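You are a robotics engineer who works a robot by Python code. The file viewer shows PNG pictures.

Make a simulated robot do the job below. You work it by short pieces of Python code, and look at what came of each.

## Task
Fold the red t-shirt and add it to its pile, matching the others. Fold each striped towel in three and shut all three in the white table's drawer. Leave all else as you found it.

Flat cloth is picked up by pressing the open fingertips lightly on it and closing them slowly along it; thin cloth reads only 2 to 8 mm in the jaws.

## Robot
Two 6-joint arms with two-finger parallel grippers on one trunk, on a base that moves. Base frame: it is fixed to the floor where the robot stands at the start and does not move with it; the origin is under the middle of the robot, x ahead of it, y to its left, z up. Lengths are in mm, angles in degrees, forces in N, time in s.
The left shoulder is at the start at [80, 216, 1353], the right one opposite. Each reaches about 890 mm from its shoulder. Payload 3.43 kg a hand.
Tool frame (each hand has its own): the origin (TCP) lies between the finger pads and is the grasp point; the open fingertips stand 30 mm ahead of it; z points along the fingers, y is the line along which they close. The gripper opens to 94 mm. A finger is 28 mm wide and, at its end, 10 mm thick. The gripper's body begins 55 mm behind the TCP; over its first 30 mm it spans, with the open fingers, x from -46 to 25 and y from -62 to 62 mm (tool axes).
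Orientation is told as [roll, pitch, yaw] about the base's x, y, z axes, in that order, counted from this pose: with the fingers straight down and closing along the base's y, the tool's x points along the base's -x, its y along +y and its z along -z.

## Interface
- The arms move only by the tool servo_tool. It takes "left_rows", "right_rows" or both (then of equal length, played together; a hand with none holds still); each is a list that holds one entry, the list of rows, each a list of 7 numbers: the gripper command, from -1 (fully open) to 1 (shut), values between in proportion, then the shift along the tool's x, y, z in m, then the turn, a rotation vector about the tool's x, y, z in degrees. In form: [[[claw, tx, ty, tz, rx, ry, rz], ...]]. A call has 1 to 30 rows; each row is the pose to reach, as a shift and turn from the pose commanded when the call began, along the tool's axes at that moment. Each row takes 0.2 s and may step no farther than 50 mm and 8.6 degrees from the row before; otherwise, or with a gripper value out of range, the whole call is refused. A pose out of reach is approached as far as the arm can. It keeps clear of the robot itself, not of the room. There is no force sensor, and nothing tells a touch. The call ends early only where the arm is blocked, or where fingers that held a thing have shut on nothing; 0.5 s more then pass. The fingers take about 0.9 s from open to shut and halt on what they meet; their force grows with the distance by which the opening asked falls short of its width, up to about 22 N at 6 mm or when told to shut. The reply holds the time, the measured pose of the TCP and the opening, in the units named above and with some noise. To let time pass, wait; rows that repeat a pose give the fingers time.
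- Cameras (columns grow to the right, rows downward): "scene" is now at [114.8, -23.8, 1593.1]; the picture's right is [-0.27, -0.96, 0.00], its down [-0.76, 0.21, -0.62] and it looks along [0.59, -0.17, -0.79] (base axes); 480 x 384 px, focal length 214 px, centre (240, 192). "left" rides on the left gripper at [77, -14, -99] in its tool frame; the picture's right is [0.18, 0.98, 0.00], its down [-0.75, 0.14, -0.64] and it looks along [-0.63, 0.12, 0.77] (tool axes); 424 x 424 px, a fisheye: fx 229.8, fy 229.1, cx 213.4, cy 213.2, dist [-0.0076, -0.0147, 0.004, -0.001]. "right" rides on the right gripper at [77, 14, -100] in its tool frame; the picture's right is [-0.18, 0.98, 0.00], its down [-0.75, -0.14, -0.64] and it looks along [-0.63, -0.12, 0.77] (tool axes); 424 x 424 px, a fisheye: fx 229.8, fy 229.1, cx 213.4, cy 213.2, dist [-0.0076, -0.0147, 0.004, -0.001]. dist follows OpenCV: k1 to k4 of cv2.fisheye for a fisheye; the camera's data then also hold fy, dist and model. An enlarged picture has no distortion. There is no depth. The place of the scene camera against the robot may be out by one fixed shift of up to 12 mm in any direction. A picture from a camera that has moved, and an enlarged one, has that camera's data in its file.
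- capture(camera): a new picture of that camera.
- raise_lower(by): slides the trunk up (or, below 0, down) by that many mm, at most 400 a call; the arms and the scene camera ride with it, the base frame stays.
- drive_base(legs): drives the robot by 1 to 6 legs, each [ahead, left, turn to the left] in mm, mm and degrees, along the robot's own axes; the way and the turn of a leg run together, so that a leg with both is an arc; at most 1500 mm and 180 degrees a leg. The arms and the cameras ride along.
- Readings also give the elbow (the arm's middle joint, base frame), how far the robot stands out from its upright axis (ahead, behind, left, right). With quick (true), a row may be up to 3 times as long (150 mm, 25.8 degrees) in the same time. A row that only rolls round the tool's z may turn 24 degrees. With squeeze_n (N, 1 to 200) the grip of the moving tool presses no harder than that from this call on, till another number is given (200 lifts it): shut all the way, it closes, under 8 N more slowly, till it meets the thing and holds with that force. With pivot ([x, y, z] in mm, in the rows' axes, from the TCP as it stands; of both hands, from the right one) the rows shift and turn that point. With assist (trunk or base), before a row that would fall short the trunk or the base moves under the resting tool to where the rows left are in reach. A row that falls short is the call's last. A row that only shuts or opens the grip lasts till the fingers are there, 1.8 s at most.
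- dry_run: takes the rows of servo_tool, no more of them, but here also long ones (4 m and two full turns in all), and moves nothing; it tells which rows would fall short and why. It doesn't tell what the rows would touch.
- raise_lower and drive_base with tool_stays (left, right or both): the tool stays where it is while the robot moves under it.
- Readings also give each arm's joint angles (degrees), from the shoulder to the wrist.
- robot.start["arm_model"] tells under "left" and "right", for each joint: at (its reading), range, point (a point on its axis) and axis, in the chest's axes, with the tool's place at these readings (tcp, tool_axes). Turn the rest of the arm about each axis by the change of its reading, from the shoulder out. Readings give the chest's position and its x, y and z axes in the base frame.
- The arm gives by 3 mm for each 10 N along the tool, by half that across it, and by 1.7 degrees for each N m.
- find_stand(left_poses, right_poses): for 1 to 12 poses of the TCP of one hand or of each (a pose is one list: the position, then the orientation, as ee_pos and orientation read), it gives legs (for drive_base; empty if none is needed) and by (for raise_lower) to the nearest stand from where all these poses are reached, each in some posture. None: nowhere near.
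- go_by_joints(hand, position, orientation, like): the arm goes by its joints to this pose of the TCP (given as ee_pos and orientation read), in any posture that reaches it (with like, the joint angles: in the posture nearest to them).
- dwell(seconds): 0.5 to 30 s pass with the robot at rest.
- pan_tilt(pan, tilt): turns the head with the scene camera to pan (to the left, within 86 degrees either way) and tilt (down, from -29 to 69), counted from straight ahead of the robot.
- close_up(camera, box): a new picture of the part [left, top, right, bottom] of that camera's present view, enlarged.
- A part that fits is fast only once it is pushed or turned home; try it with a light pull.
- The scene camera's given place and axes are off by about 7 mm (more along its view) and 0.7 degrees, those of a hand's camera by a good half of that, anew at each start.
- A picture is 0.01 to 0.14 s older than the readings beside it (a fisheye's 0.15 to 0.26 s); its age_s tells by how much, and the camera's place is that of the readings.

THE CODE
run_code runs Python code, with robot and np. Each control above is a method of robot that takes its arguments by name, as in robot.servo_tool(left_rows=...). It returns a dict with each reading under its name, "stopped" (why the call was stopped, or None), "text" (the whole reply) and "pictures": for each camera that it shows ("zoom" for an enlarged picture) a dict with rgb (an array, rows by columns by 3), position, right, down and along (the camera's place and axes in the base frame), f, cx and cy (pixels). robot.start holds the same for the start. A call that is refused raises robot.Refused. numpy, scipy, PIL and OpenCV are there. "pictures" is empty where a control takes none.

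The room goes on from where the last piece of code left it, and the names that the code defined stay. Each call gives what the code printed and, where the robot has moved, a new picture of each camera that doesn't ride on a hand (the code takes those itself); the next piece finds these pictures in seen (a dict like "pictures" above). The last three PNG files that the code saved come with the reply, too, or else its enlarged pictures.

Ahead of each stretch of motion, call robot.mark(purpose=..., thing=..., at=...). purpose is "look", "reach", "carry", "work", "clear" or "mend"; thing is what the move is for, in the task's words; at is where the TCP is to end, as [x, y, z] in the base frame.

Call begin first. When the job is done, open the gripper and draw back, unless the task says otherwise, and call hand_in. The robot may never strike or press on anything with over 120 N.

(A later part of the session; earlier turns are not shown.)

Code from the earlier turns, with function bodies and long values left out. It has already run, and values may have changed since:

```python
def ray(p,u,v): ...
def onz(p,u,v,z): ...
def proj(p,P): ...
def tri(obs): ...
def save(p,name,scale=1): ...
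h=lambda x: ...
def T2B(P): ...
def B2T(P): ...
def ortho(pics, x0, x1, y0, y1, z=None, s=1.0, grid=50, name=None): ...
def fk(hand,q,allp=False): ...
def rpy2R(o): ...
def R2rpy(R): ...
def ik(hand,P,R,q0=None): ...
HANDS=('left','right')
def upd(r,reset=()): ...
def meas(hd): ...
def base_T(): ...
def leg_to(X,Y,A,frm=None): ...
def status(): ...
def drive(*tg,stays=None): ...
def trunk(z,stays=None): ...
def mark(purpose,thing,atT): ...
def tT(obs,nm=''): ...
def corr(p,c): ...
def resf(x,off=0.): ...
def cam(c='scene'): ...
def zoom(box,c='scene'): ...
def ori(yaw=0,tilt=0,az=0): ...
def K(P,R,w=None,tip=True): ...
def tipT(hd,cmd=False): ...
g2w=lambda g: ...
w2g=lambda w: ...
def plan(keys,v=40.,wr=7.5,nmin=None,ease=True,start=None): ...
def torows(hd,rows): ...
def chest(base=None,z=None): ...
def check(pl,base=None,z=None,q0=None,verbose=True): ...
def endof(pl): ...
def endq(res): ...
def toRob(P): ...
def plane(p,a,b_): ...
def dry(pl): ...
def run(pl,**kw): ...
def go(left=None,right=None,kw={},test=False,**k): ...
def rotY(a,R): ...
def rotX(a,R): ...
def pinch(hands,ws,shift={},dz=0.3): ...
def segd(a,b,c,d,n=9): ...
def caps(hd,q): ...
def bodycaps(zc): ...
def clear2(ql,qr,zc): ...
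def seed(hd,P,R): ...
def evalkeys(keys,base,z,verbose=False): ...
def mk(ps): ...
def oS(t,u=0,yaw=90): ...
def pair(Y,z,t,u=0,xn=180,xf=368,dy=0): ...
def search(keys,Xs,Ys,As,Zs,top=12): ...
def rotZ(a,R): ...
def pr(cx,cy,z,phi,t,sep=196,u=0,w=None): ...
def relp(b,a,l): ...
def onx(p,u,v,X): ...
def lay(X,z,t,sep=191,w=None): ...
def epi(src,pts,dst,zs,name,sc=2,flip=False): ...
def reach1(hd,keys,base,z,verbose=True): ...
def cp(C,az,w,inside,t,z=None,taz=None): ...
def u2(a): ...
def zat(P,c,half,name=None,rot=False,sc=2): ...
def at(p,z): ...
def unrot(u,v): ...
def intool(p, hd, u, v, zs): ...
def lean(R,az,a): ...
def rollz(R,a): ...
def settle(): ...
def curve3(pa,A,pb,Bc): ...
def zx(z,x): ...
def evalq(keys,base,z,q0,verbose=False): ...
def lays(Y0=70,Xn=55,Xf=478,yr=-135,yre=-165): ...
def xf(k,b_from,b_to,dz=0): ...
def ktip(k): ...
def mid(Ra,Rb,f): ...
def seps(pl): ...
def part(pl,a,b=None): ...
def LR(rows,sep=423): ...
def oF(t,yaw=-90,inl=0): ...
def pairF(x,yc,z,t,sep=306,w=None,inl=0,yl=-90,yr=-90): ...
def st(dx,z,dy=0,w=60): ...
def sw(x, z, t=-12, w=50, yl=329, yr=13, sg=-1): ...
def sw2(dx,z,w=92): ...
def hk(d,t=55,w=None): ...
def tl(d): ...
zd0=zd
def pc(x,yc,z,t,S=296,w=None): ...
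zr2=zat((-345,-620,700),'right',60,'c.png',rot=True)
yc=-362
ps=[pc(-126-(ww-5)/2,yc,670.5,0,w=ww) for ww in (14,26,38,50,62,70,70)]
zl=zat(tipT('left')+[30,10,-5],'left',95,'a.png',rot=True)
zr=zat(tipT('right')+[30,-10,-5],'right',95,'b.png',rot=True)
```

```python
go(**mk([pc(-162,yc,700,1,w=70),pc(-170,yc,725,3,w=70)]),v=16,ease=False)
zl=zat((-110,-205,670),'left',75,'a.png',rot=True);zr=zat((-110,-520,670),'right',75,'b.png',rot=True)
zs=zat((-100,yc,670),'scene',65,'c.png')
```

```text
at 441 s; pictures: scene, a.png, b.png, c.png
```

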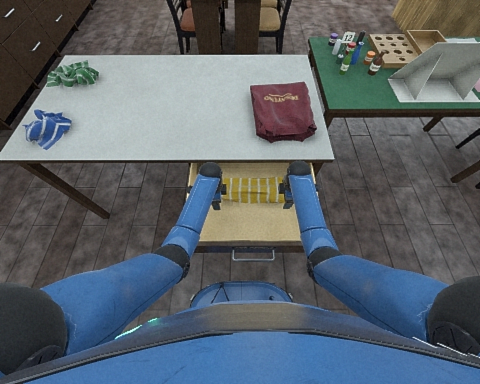

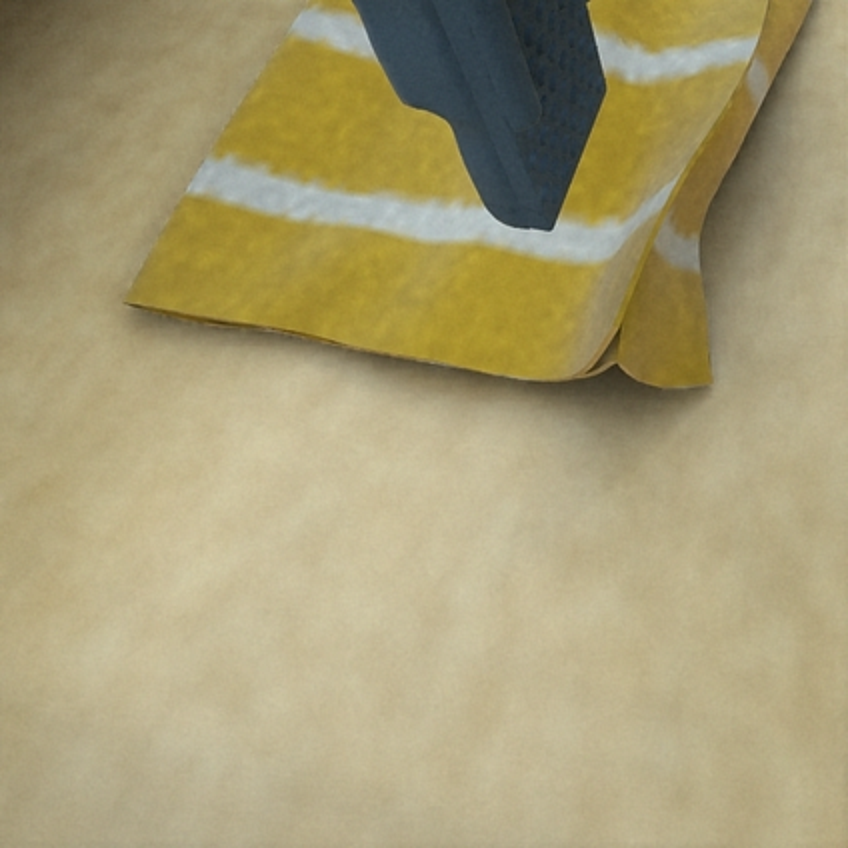

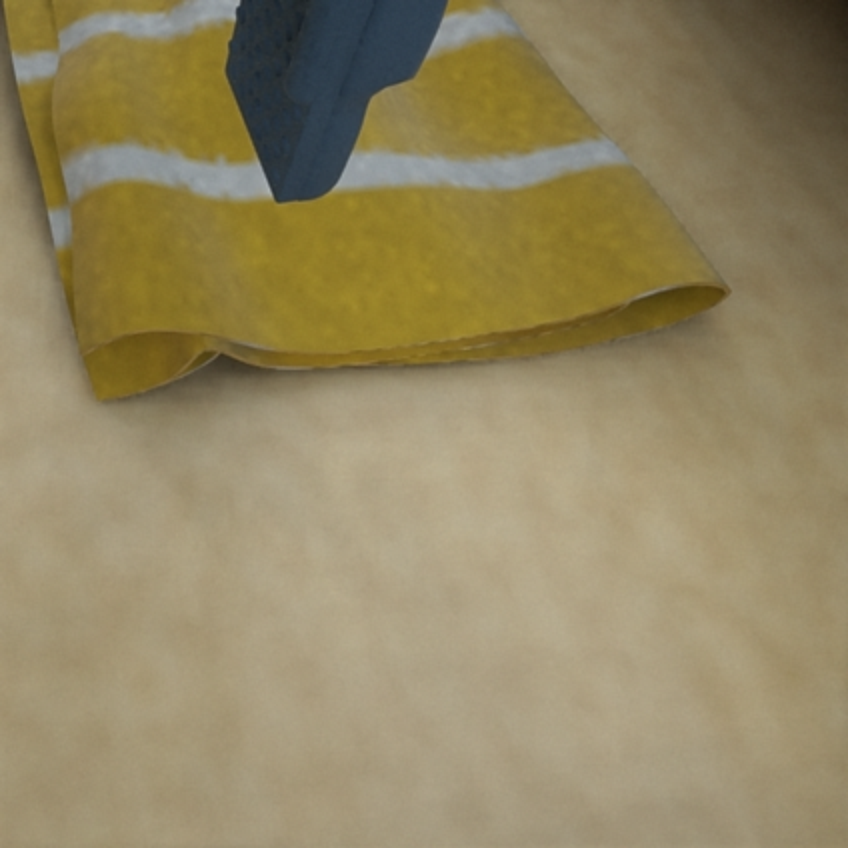

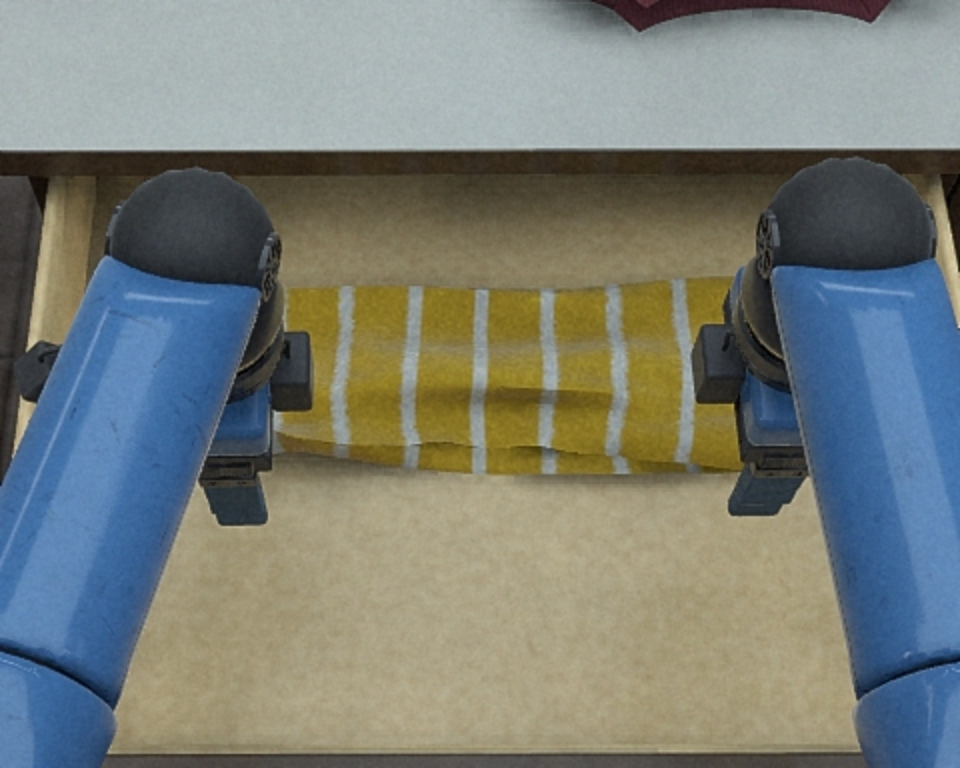

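```python
def oz(p,uv,z,rot=True):
    u,v=unrot(*uv) if rot else uv
    return B2T(onz(p,h(u),h(v),z))
print('L near corner',oz(zl,(712,386),667),'far corner',oz(zl,(123,303),670),'apex',oz(zl,(618,362),685),'foot',oz(zl,(545,380),670),'edge s1',oz(zl,(700,252),667))
print('R near corner',oz(zr,(100,401),667),'far corner',oz(zr,(730,291),672),'apex',oz(zr,(218,352),680))
ortho([zs],-260,60,-600,-130,z=670,s=1.8,name='a.png')
```

```text
L near corner [-152.3 -202.7  667. ] far corner [ -23.6 -197.9  670. ] apex [-137.8 -197.9  685. ] foot [-119.9 -197.3  670. ] edge s1 [-142.6 -231.   667. ]
R near corner [-158.6 -526.7  667. ] far corner [ -16.7 -527.8  672. ] apex [-135.9 -525.6  680. ]
at 441 s; pictures: a.png
```

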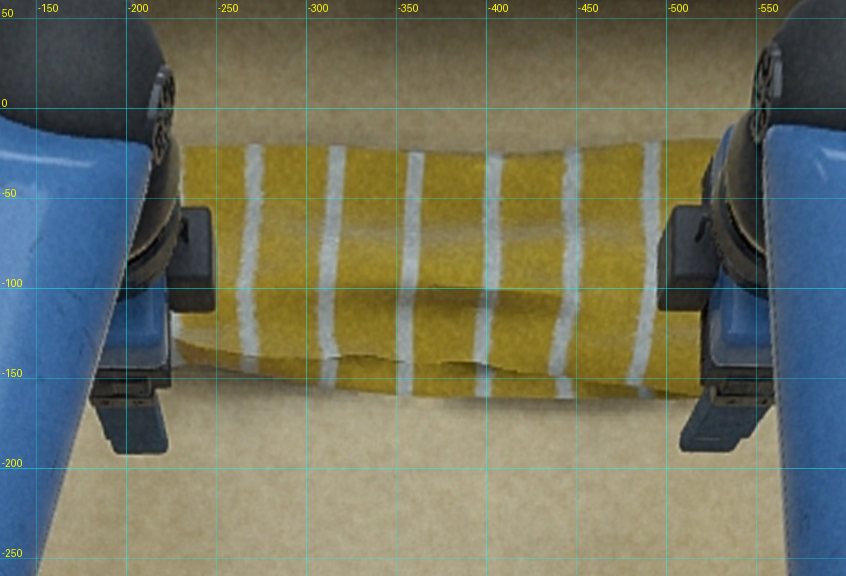

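```python
mark('work','yellow striped towel',(-125,-300,695))
def sp(z,w,xl=-143,xr=-149,w0=62,yl=-213,yr=-385):
    return K((xl+w0-w/2,yl,z),oF(0,-90),w),K((xr+w0-w/2,yr,z),oF(0,90),w)
go(**mk([sp(712,62),sp(676,62),sp(664,62)]),v=[36,18,7],ease=False)
print(tipT('left'),tipT('right'))
zl=zat((-120,-205,670),'left',85,'a.png',rot=True);zr=zat((-120,-390,670),'right',85,'b.png',rot=True)
```

```text
left hand would fall short: row 9 (row 9: the arm is stretched; short by 5.0 mm and 0.0 degrees; the last pose is in reach with the trunk moved by -100.0 mm; with assist the robot looks for a place from which the rows are in reach)
right hand would fall short: row 9 (row 9: the arm is stretched; short by 6.0 mm and 0.0 degrees; the last pose is in reach with the trunk moved by -100.0 mm; with assist the robot looks for a place from which the rows are in reach)
left 9 rows, max err 2.7 bad [8] qmin [-14.   19.5  12.5  -0.6 -82.3 -77.1] qmax [-12.6  42.8  65.1   0.  -54.4 -75.6] maxstep 12
right 9 rows, max err 4.8 bad [7, 8] qmin [-16.5  17.5  12.5  -0.3 -83.2 -82.1] qmax [ -8.1  42.9  67.9   0.  -54.  -73.8] maxstep 14
Traceback (most recent call last):
  File "code193", line 4, in <module>
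    go(**mk([sp(712,62),sp(676,62),sp(664,62)]),v=[36,18,7],ease=False)
    ~~^^^^^^^^^^^^^^^^^^^^^^^^^^^^^^^^^^^^^^^^^^^^^^^^^^^^^^^^^^^^^^^^^
  File "code22", line 26, in go
    raise Exception('not run')
Exception: not run
at 441 s; pictures: scene
```

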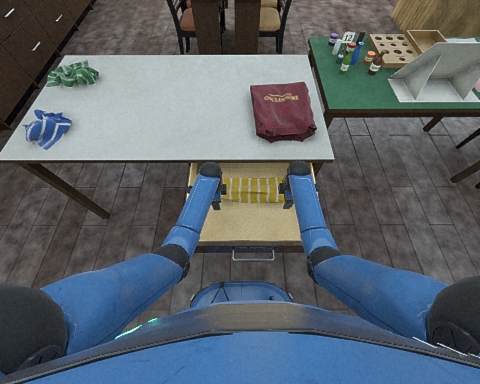

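```python
go(**mk([sp(728,62)]),v=34,ease=False)
trunk(1325)
go(**mk([sp(676,62),sp(664,62)]),v=[16,7],ease=False)
print(tipT('left'),tipT('right'))
zl=zat((-120,-205,670),'left',85,'a.png',rot=True);zr=zat((-120,-390,670),'right',85,'b.png',rot=True)
```

```text
[-111.3 -212.9  666.8] [-116.1 -384.5  666.4]
at 446 s; pictures: scene, a.png, b.png
```

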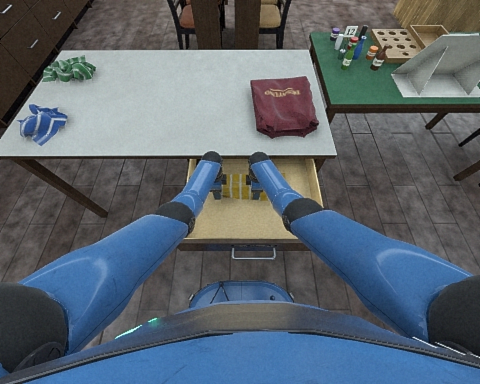

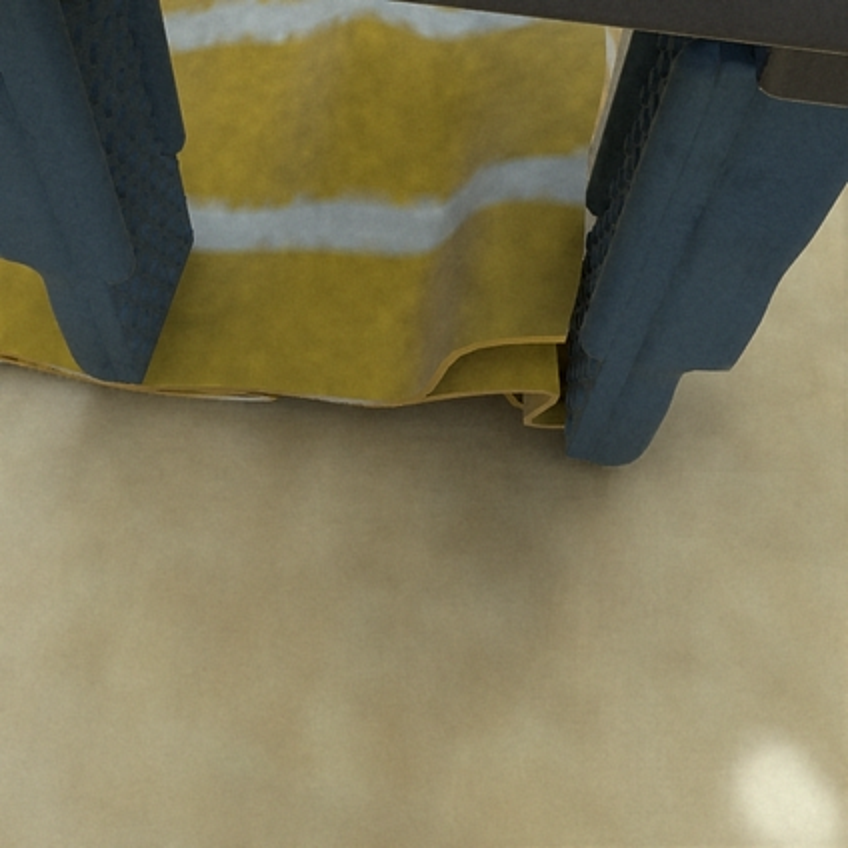

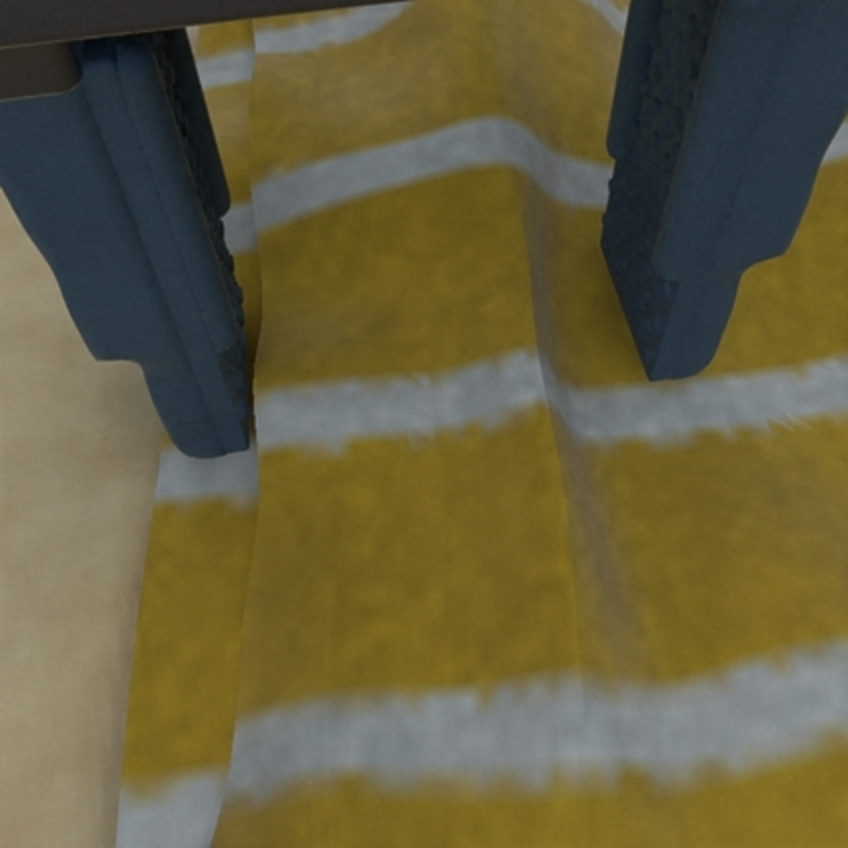

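```python
ps=[sp(664.3,ww) for ww in (67,72,77,82,88,88)]
run({hd:[(k[0],k[1],w2g(k[2])) for k in mk(ps)[hd]] for hd in HANDS})
zl=zat((-120,-205,670),'left',85,'a.png',rot=True)
go(**mk([sp(690,88),sp(735,88)]),v=[14,25],ease=False)
zl=zat((-110,-205,670),'left',75,'b.png',rot=True)
zs=zat((-100,yc,670),'scene',65,'c.png')
```

```text
at 449 s; pictures: scene, a.png, b.png, c.png
```

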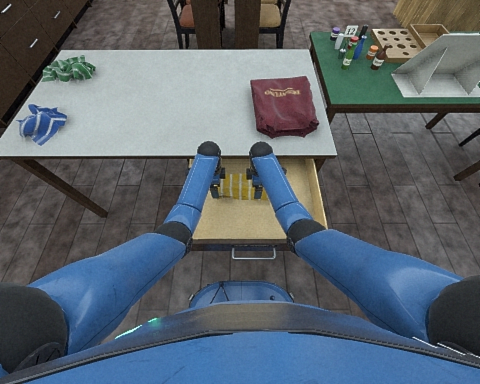

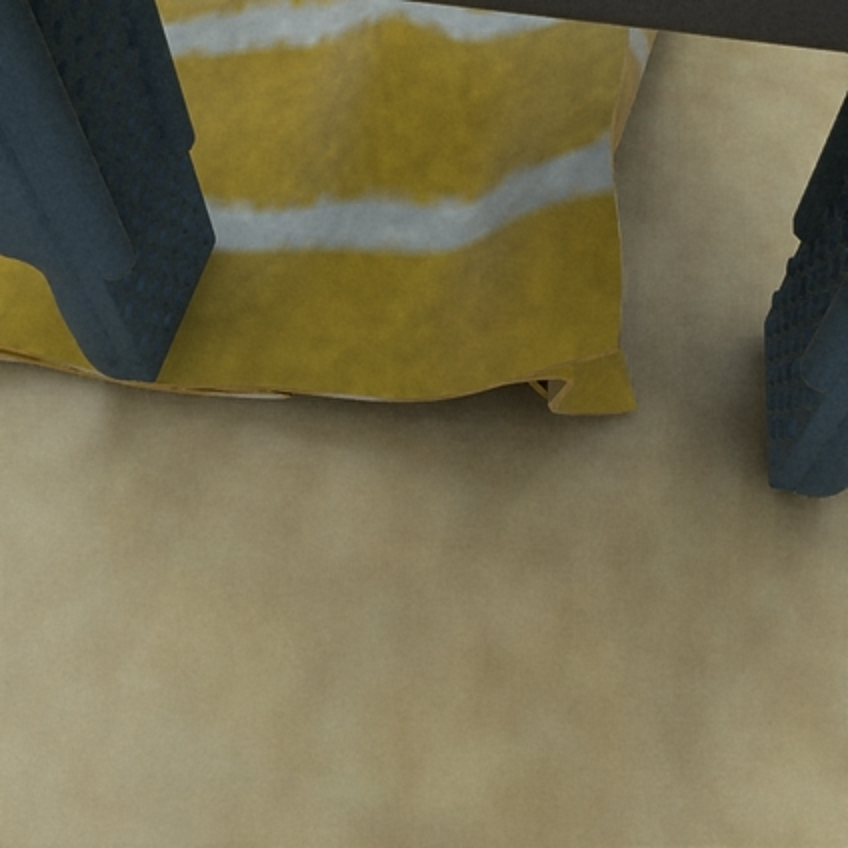

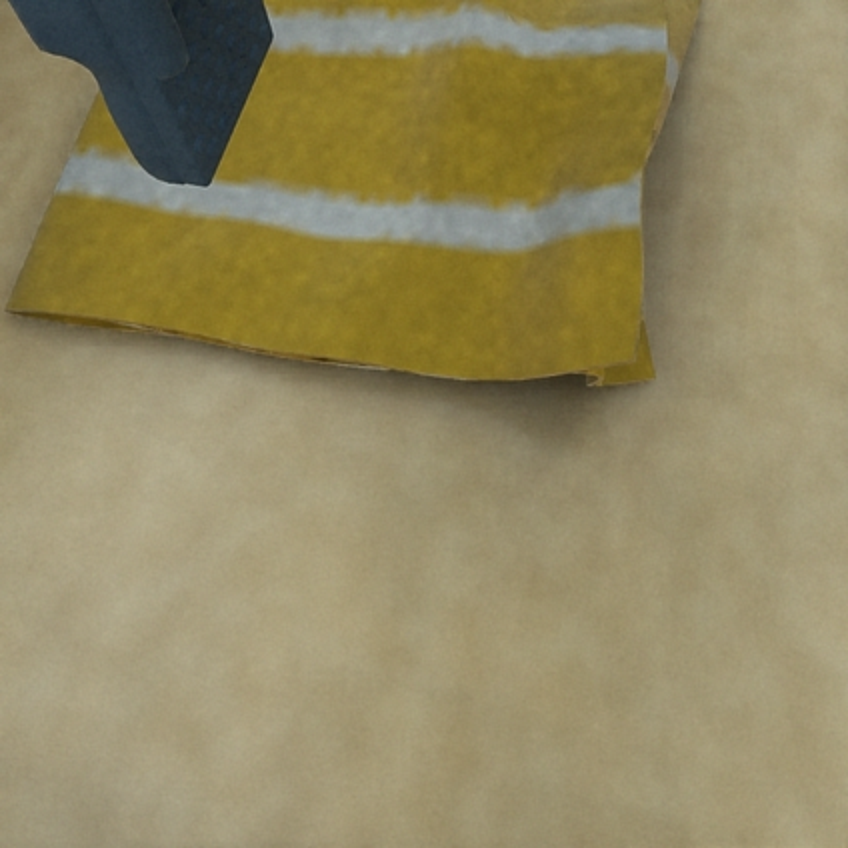

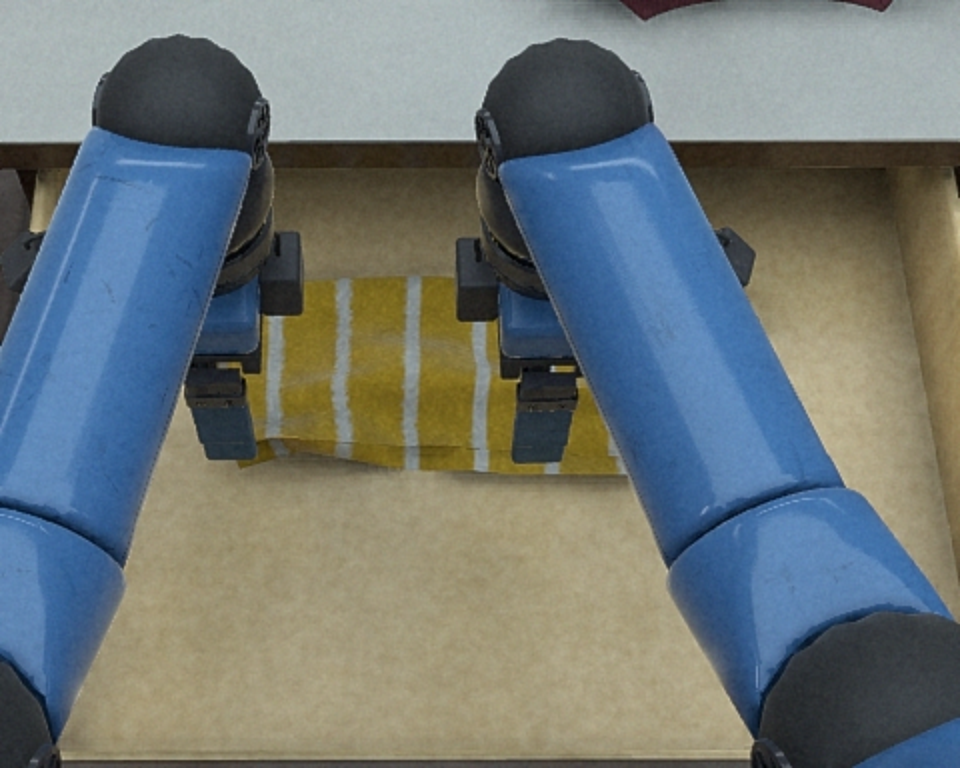

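```python
l=cam('left');r=cam('right')
a=ortho([zs],-220,30,-580,-150,z=668,s=2);b=ortho([r],-220,30,-580,-150,z=668,s=2);c=ortho([l],-220,30,-580,-150,z=668,s=2)
save(a,'a.png');save(b,'b.png');save(c,'c.png')
```

```text
at 449 s; pictures: a.png, b.png, c.png
```

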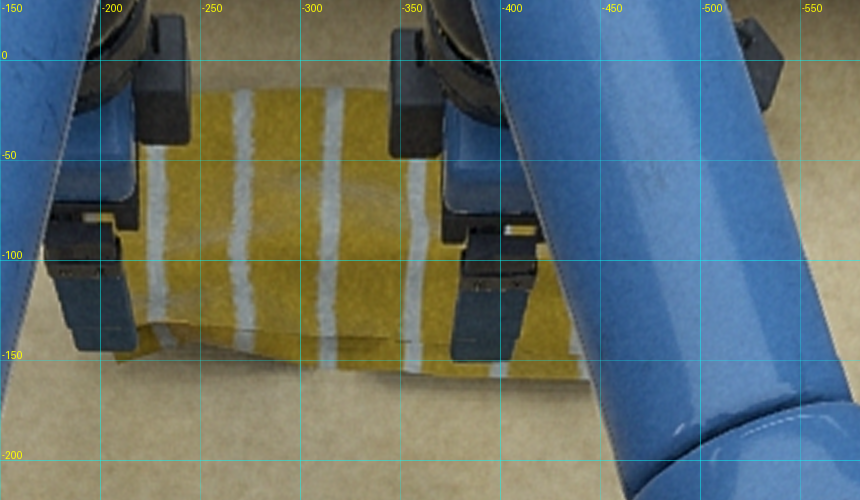

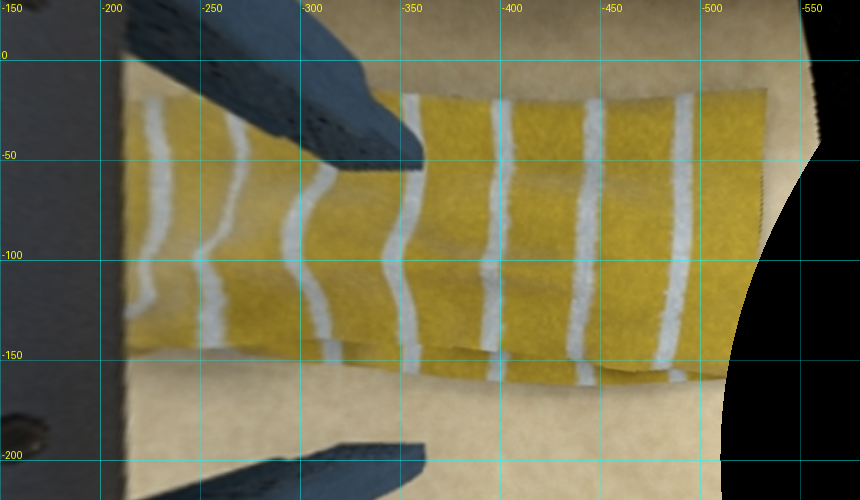

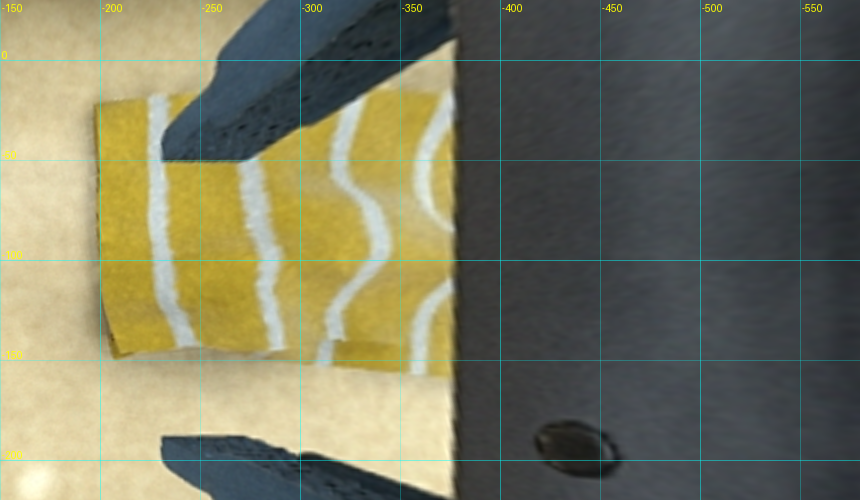

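```python
def pt(z,w=14): return K((-94,-292,z),oF(0,-90),w),K((-100,-425,z),oF(0,90),w)
mark('work','yellow striped towel',(-97,-360,697))
go(**mk([pt(712,16),pt(684),pt(666.5),pt(666.5,34),pt(690,34)]),v=[22,12,7,7,14],nmin=[4,1,1,3,1],ease=False)
mark('clear','yellow striped towel',(-170,-320,900))
go(left=[K((-120,-250,760),oF(4,-90),40),K((-200,-130,900),oF(16,-80),44)],right=[K((-125,-450,760),oF(4,90),40),K((-200,-510,900),oF(16,80),44)],v=[30,42])
zs=zat((-110,yc,670),'scene',70,'a.png')
ortho([zs],-220,30,-580,-150,z=668,s=2,name='b.png')
l=cam('left');zl=zat((-90,-330,670),'left',70,'c.png',rot=True)
```

```text
left hand would fall short: row 7, 8, 9, 10, 11, 12, 13 (row 7: the arm is stretched; short by 8.0 mm and 0.0 degrees; another posture of the arm reaches the last pose; with assist the robot looks for a place from which the rows are in reach)
left 14 rows, max err 9.7 bad [6, 7, 8, 9, 10, 11, 12] qmin [-20.2  28.4  12.4  -0.  -86.3 -73.9] qmax [-15.8  47.4  57.9  -0.  -56.6 -69.5] maxstep 12
right 14 rows, max err 0.0 bad [] qmin [-14.9  26.8  31.2   0.  -87.4 -78.5] qmax [-11.8  36.5  60.6   0.  -67.7 -75.4] maxstep 8
Traceback (most recent call last):
  File "code197", line 3, in <module>
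    go(**mk([pt(712,16),pt(684),pt(666.5),pt(666.5,34),pt(690,34)]),v=[22,12,7,7,14],nmin=[4,1,1,3,1],ease=False)
    ~~^^^^^^^^^^^^^^^^^^^^^^^^^^^^^^^^^^^^^^^^^^^^^^^^^^^^^^^^^^^^^^^^^^^^^^^^^^^^^^^^^^^^^^^^^^^^^^^^^^^^^^^^^^^
  File "code22", line 26, in go
    raise Exception('not run')
Exception: not run
at 449 s; pictures: scene
```

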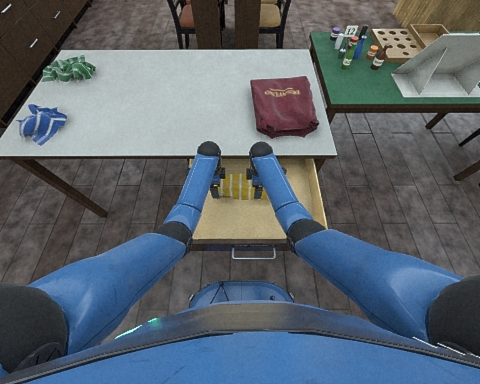

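```python
def pt(z,w=14): return K((-94,-292,z+2),oF(3,-90,10),w),K((-100,-425,z),oF(0,90),w)
go(**mk([pt(712,16),pt(684),pt(666.5),pt(666.5,34),pt(690,34)]),v=[22,12,7,7,14],nmin=[4,1,1,3,1],ease=False)
mark('clear','yellow striped towel',(-205,-320,930))
go(left=[K((-120,-250,760),oF(6,-90,4),40),K((-200,-130,900),oF(18,-80),44)],right=[K((-125,-450,760),oF(5,90),40),K((-200,-510,900),oF(18,80),44)],v=[30,42])
zs=zat((-110,yc,670),'scene',70,'a.png')
ortho([zs],-220,30,-580,-150,z=668,s=2,name='b.png')
l=cam('left');zl=zat((-90,-330,670),'left',70,'c.png',rot=True)
```

```text
at 460 s; pictures: scene, a.png, b.png, c.png
```

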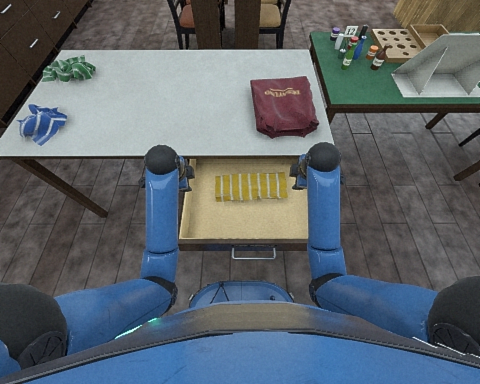

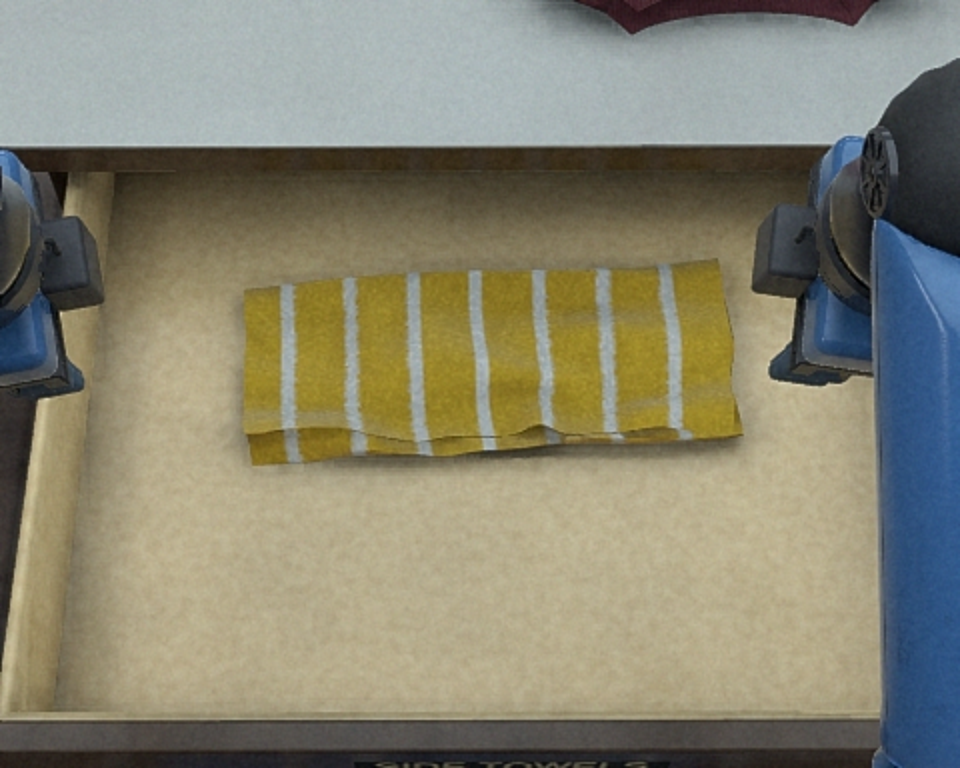

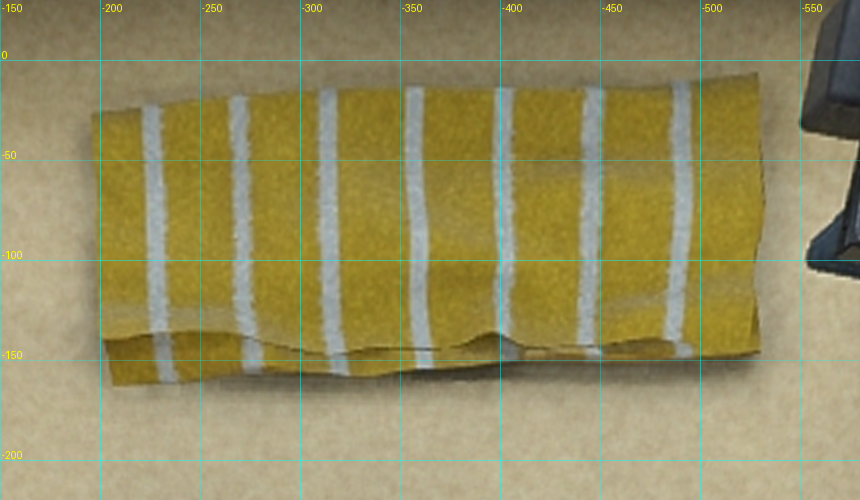

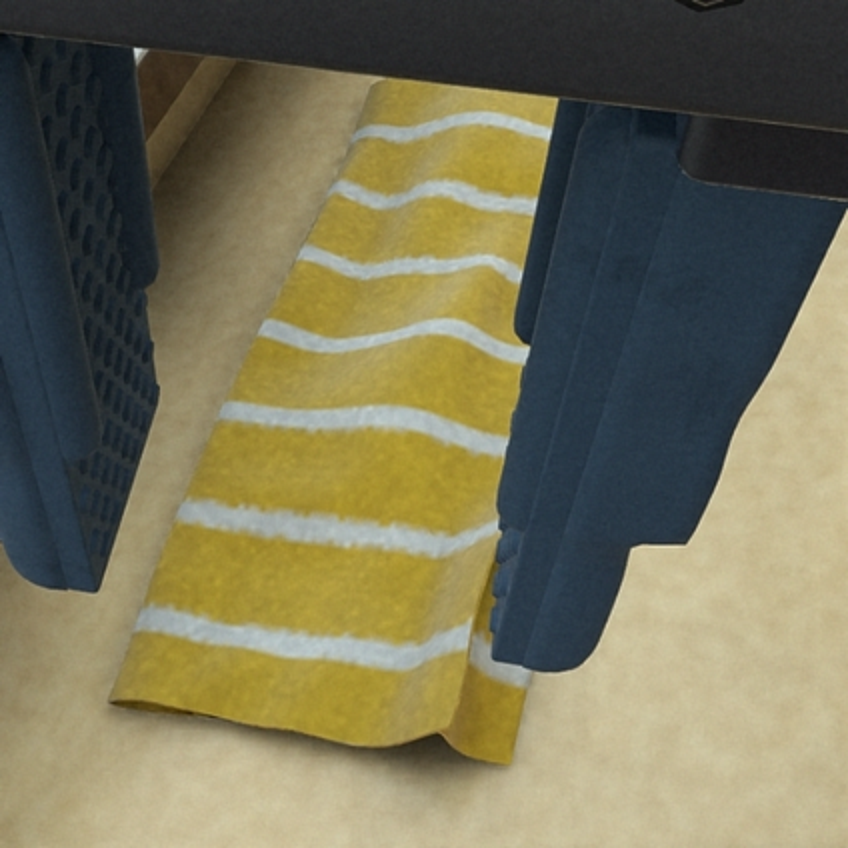

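```python
mark('reach','blue striped towel',(80,570,835))
trunk(1420)
zbA=zat((190,610,820),'scene',40);
drive((-650,130,5),(-300,380,15))
upd(robot.pan_tilt(pan=5,tilt=60))
status()
p=cam();save(p,'a.png',2)
zbB=zat((190,610,820),'scene',50,'b.png')
l=cam('left');r=cam('right');save(np.hstack([l['rgb'],r['rgb']]),'c.png',1.5)
```

```text
t 469.5 base [-295.4  395.6   15.1] chest z 1419.1 stopped None
left [ 124.2  703.7 1023. ] cmd [ 123.2  703.  1023.6] zaxis [0.3, 0.08, -0.95] open 42.2 q [  -4.9    4.4    0.   121.8   -1.6 -108.3  -75.7]
right [ 223.9  338.2 1023.5] cmd [ 222.8  337.6 1024. ] zaxis [0.3, 0.08, -0.95] open 43.7 q [  -3.9    4.4    0.   121.9   -1.3 -108.3  -77.2]
at 469 s; pictures: scene, a.png, b.png, c.png
```

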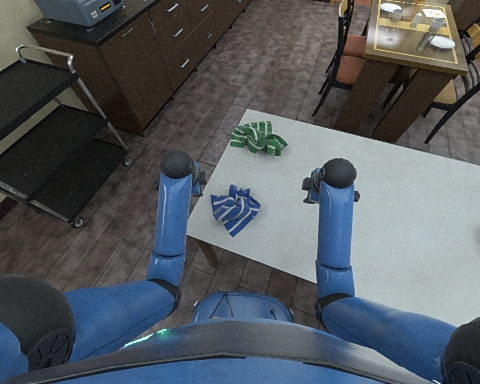

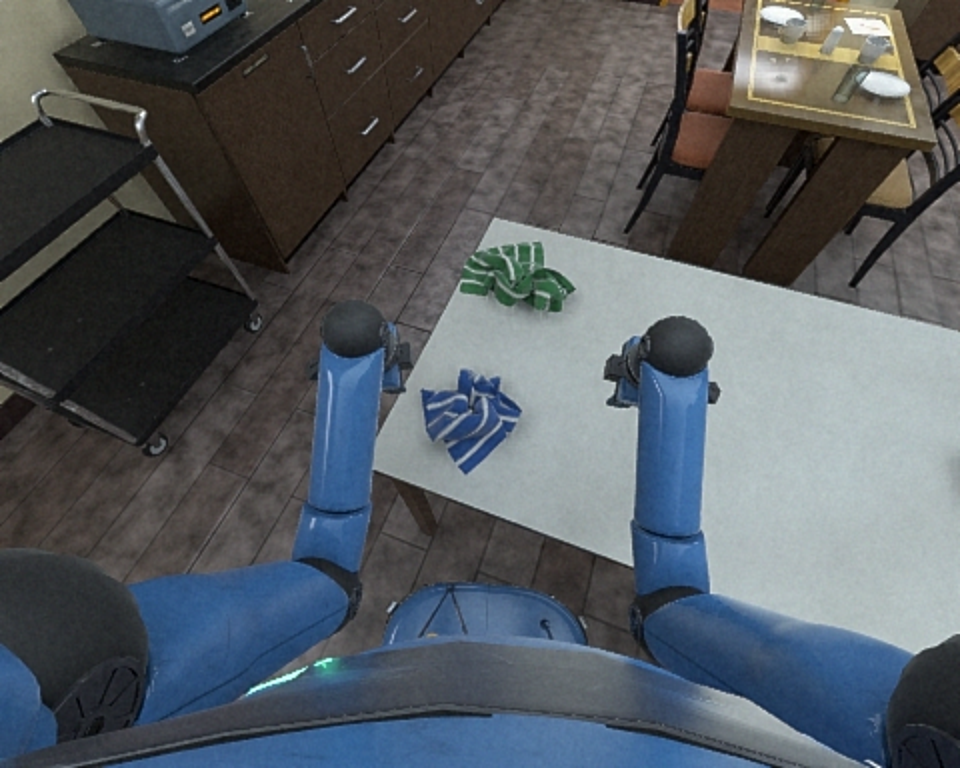

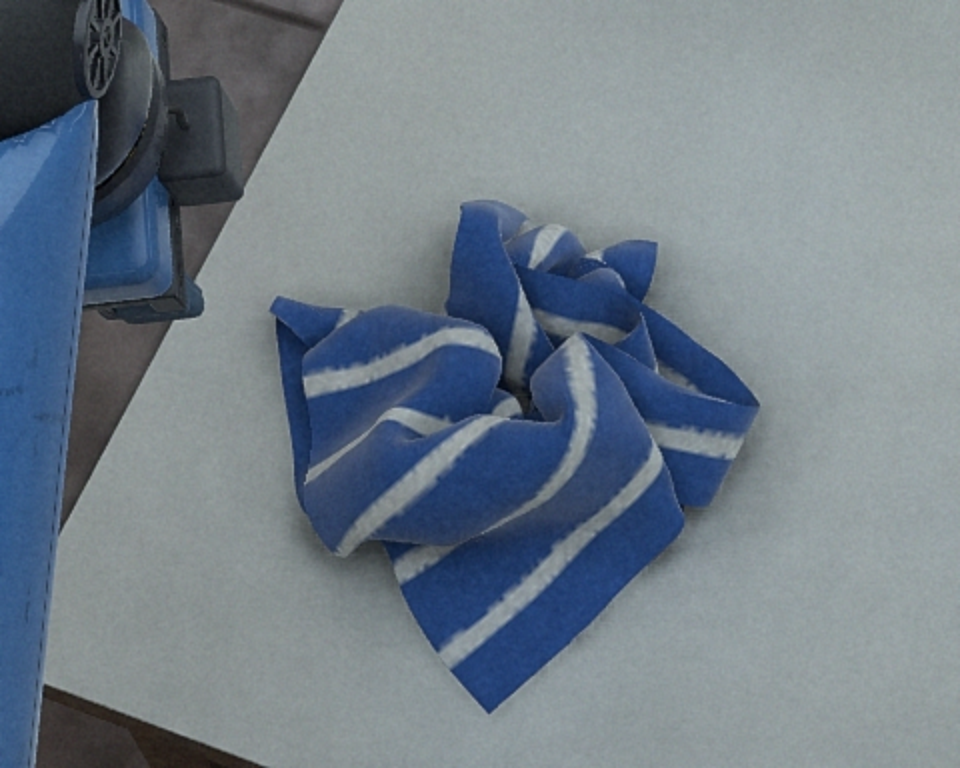

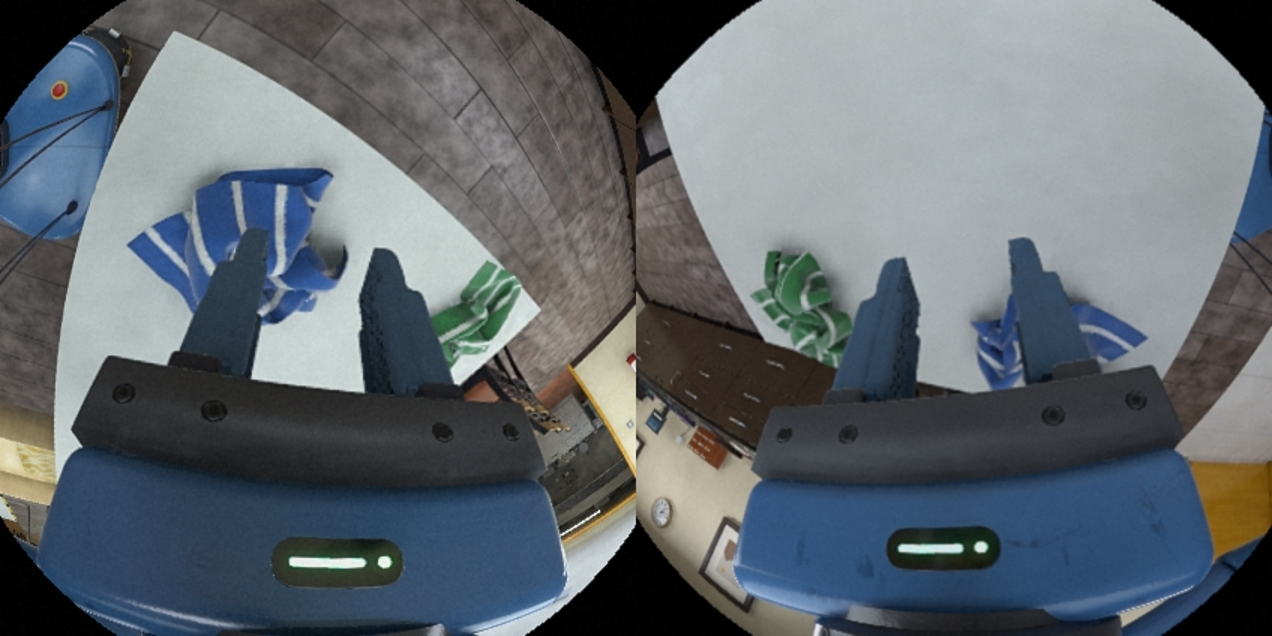

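```python
status()
import inspect
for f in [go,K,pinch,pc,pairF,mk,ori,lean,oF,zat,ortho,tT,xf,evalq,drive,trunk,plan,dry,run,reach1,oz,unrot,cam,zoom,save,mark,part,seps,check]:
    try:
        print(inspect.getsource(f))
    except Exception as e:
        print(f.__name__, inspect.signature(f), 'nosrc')
```

```text
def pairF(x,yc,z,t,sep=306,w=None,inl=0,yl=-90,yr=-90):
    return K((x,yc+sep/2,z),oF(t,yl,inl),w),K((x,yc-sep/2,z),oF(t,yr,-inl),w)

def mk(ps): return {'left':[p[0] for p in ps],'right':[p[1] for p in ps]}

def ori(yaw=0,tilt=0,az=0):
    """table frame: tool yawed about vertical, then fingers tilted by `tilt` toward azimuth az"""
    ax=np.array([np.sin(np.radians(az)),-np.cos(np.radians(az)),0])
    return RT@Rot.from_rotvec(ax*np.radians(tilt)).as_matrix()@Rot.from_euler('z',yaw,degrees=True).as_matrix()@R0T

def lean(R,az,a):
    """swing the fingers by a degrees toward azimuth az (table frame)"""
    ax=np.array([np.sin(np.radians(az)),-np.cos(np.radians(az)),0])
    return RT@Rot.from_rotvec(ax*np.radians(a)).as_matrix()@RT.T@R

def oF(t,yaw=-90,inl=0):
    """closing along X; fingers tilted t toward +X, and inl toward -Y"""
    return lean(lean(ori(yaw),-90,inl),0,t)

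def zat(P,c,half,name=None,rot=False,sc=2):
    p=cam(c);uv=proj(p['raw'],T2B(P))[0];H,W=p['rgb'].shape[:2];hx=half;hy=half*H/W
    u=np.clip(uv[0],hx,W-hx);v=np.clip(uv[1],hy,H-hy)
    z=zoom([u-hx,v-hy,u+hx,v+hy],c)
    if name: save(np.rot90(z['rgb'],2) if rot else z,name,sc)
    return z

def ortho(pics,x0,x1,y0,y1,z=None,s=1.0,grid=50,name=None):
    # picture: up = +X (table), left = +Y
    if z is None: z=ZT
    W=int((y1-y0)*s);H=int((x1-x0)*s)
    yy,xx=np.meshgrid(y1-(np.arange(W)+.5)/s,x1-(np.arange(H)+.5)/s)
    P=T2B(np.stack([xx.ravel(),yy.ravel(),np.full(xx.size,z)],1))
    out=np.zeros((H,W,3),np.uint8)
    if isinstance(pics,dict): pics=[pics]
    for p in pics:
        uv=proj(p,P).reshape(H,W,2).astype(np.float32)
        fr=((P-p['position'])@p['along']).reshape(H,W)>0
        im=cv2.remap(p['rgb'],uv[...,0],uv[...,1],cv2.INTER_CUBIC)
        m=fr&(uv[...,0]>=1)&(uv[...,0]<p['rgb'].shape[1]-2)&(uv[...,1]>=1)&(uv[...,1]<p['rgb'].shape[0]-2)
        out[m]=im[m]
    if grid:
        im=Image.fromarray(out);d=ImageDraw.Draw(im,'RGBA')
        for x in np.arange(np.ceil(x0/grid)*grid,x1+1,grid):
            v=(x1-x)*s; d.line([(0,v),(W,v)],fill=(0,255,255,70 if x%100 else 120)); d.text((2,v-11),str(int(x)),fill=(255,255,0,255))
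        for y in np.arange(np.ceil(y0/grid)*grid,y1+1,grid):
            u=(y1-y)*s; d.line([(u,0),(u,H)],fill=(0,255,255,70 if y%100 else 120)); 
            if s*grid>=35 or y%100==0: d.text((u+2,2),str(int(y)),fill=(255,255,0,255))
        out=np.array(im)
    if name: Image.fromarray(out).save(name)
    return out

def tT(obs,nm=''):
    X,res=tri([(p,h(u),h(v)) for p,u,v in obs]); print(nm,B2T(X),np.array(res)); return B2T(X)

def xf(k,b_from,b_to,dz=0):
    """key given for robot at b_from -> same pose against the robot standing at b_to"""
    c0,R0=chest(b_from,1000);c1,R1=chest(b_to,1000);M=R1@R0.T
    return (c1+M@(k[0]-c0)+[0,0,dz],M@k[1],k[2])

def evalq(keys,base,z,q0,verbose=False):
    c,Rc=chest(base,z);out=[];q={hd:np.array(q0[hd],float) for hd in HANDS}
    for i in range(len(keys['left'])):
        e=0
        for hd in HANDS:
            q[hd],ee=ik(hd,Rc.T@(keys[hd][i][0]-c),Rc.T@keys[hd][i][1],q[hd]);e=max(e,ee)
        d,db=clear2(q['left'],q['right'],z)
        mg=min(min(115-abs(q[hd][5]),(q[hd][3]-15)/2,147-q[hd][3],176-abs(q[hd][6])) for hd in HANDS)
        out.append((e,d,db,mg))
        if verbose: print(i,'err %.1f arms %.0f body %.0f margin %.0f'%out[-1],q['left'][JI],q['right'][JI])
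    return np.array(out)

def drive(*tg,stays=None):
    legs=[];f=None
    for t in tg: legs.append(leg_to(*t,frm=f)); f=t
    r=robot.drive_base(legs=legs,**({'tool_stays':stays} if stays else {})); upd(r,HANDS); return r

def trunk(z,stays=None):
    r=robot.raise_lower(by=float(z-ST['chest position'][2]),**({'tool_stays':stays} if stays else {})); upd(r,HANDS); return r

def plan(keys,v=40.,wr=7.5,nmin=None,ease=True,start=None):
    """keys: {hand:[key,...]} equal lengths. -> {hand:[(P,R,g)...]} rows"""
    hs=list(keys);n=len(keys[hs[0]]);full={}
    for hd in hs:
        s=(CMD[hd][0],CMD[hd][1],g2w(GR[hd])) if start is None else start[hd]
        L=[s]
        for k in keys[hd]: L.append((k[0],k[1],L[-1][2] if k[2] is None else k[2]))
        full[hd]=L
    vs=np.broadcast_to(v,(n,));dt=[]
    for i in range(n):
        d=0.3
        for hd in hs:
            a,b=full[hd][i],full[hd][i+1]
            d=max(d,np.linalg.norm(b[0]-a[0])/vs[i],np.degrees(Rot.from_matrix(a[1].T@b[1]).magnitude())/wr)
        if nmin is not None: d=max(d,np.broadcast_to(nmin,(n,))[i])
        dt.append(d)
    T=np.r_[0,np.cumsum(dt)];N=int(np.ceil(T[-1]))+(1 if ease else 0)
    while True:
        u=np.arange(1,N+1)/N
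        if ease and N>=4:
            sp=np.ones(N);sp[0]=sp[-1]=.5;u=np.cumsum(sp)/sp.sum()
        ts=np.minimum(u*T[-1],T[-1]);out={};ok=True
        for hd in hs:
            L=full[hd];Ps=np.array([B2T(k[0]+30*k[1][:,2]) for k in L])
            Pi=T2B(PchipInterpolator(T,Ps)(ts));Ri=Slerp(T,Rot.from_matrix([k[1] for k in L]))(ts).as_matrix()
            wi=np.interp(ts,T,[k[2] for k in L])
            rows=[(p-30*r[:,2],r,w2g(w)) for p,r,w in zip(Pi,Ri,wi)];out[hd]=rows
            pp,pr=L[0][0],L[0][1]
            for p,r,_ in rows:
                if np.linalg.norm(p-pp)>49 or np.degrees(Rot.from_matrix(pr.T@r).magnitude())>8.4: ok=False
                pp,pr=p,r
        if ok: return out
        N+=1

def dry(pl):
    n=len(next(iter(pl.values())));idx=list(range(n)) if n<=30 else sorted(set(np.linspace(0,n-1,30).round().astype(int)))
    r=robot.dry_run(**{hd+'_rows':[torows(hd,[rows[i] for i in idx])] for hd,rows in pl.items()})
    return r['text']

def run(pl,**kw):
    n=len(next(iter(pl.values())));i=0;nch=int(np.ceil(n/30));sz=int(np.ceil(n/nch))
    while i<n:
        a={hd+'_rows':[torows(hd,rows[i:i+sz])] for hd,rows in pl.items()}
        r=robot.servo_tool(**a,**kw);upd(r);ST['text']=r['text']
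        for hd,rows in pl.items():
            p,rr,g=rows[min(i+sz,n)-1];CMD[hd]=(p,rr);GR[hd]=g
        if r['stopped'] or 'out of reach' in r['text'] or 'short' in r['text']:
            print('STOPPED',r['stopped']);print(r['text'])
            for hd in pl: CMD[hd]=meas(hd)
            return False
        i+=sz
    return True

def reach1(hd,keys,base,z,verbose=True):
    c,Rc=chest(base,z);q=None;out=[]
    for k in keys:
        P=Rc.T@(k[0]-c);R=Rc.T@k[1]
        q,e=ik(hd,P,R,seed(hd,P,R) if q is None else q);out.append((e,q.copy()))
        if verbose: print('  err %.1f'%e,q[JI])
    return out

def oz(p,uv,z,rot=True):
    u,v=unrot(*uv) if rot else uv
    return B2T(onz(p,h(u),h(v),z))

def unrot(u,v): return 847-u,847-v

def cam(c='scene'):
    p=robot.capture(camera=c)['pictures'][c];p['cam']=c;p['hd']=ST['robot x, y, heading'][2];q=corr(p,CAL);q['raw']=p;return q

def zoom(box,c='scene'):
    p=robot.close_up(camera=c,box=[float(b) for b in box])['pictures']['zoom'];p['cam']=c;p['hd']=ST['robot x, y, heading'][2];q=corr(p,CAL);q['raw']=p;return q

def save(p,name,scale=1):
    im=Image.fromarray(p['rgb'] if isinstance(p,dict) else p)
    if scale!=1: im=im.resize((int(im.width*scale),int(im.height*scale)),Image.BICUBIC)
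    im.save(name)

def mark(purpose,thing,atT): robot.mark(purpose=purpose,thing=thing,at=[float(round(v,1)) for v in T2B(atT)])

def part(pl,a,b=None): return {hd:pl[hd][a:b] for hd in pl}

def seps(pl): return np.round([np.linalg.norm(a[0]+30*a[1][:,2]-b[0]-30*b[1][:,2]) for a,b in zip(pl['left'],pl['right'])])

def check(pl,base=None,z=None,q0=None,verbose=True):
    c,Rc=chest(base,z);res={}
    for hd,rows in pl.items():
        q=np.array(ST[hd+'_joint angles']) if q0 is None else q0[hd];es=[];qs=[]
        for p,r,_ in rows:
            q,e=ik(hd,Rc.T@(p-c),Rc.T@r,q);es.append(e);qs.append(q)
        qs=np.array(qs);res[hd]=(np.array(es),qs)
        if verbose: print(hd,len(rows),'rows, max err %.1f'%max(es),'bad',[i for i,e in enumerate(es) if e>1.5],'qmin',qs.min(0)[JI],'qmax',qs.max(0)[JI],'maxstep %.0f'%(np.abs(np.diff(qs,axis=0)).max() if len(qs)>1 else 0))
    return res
at 469 s; pictures: none, as the robot has not moved
```

```python
status()
p=cam('scene'); save(p,'s.png',2)
z1=zat((190,610,830),'scene',62,'zb.png')
z2=zat((630,610,830),'scene',45,'zg.png')
```

```text
t 469.5 base [-295.4  395.6   15.1] chest z 1419.1 stopped None
left [ 124.2  703.7 1023. ] cmd [ 123.2  703.  1023.6] zaxis [0.3, 0.08, -0.95] open 42.2 q [  -4.9    4.4    0.   121.8   -1.6 -108.3  -75.7]
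right [ 223.9  338.2 1023.5] cmd [ 222.8  337.6 1024. ] zaxis [0.3, 0.08, -0.95] open 43.7 q [  -3.9    4.4    0.   121.9   -1.3 -108.3  -77.2]
at 469 s; pictures: s.png, zb.png, zg.png
```

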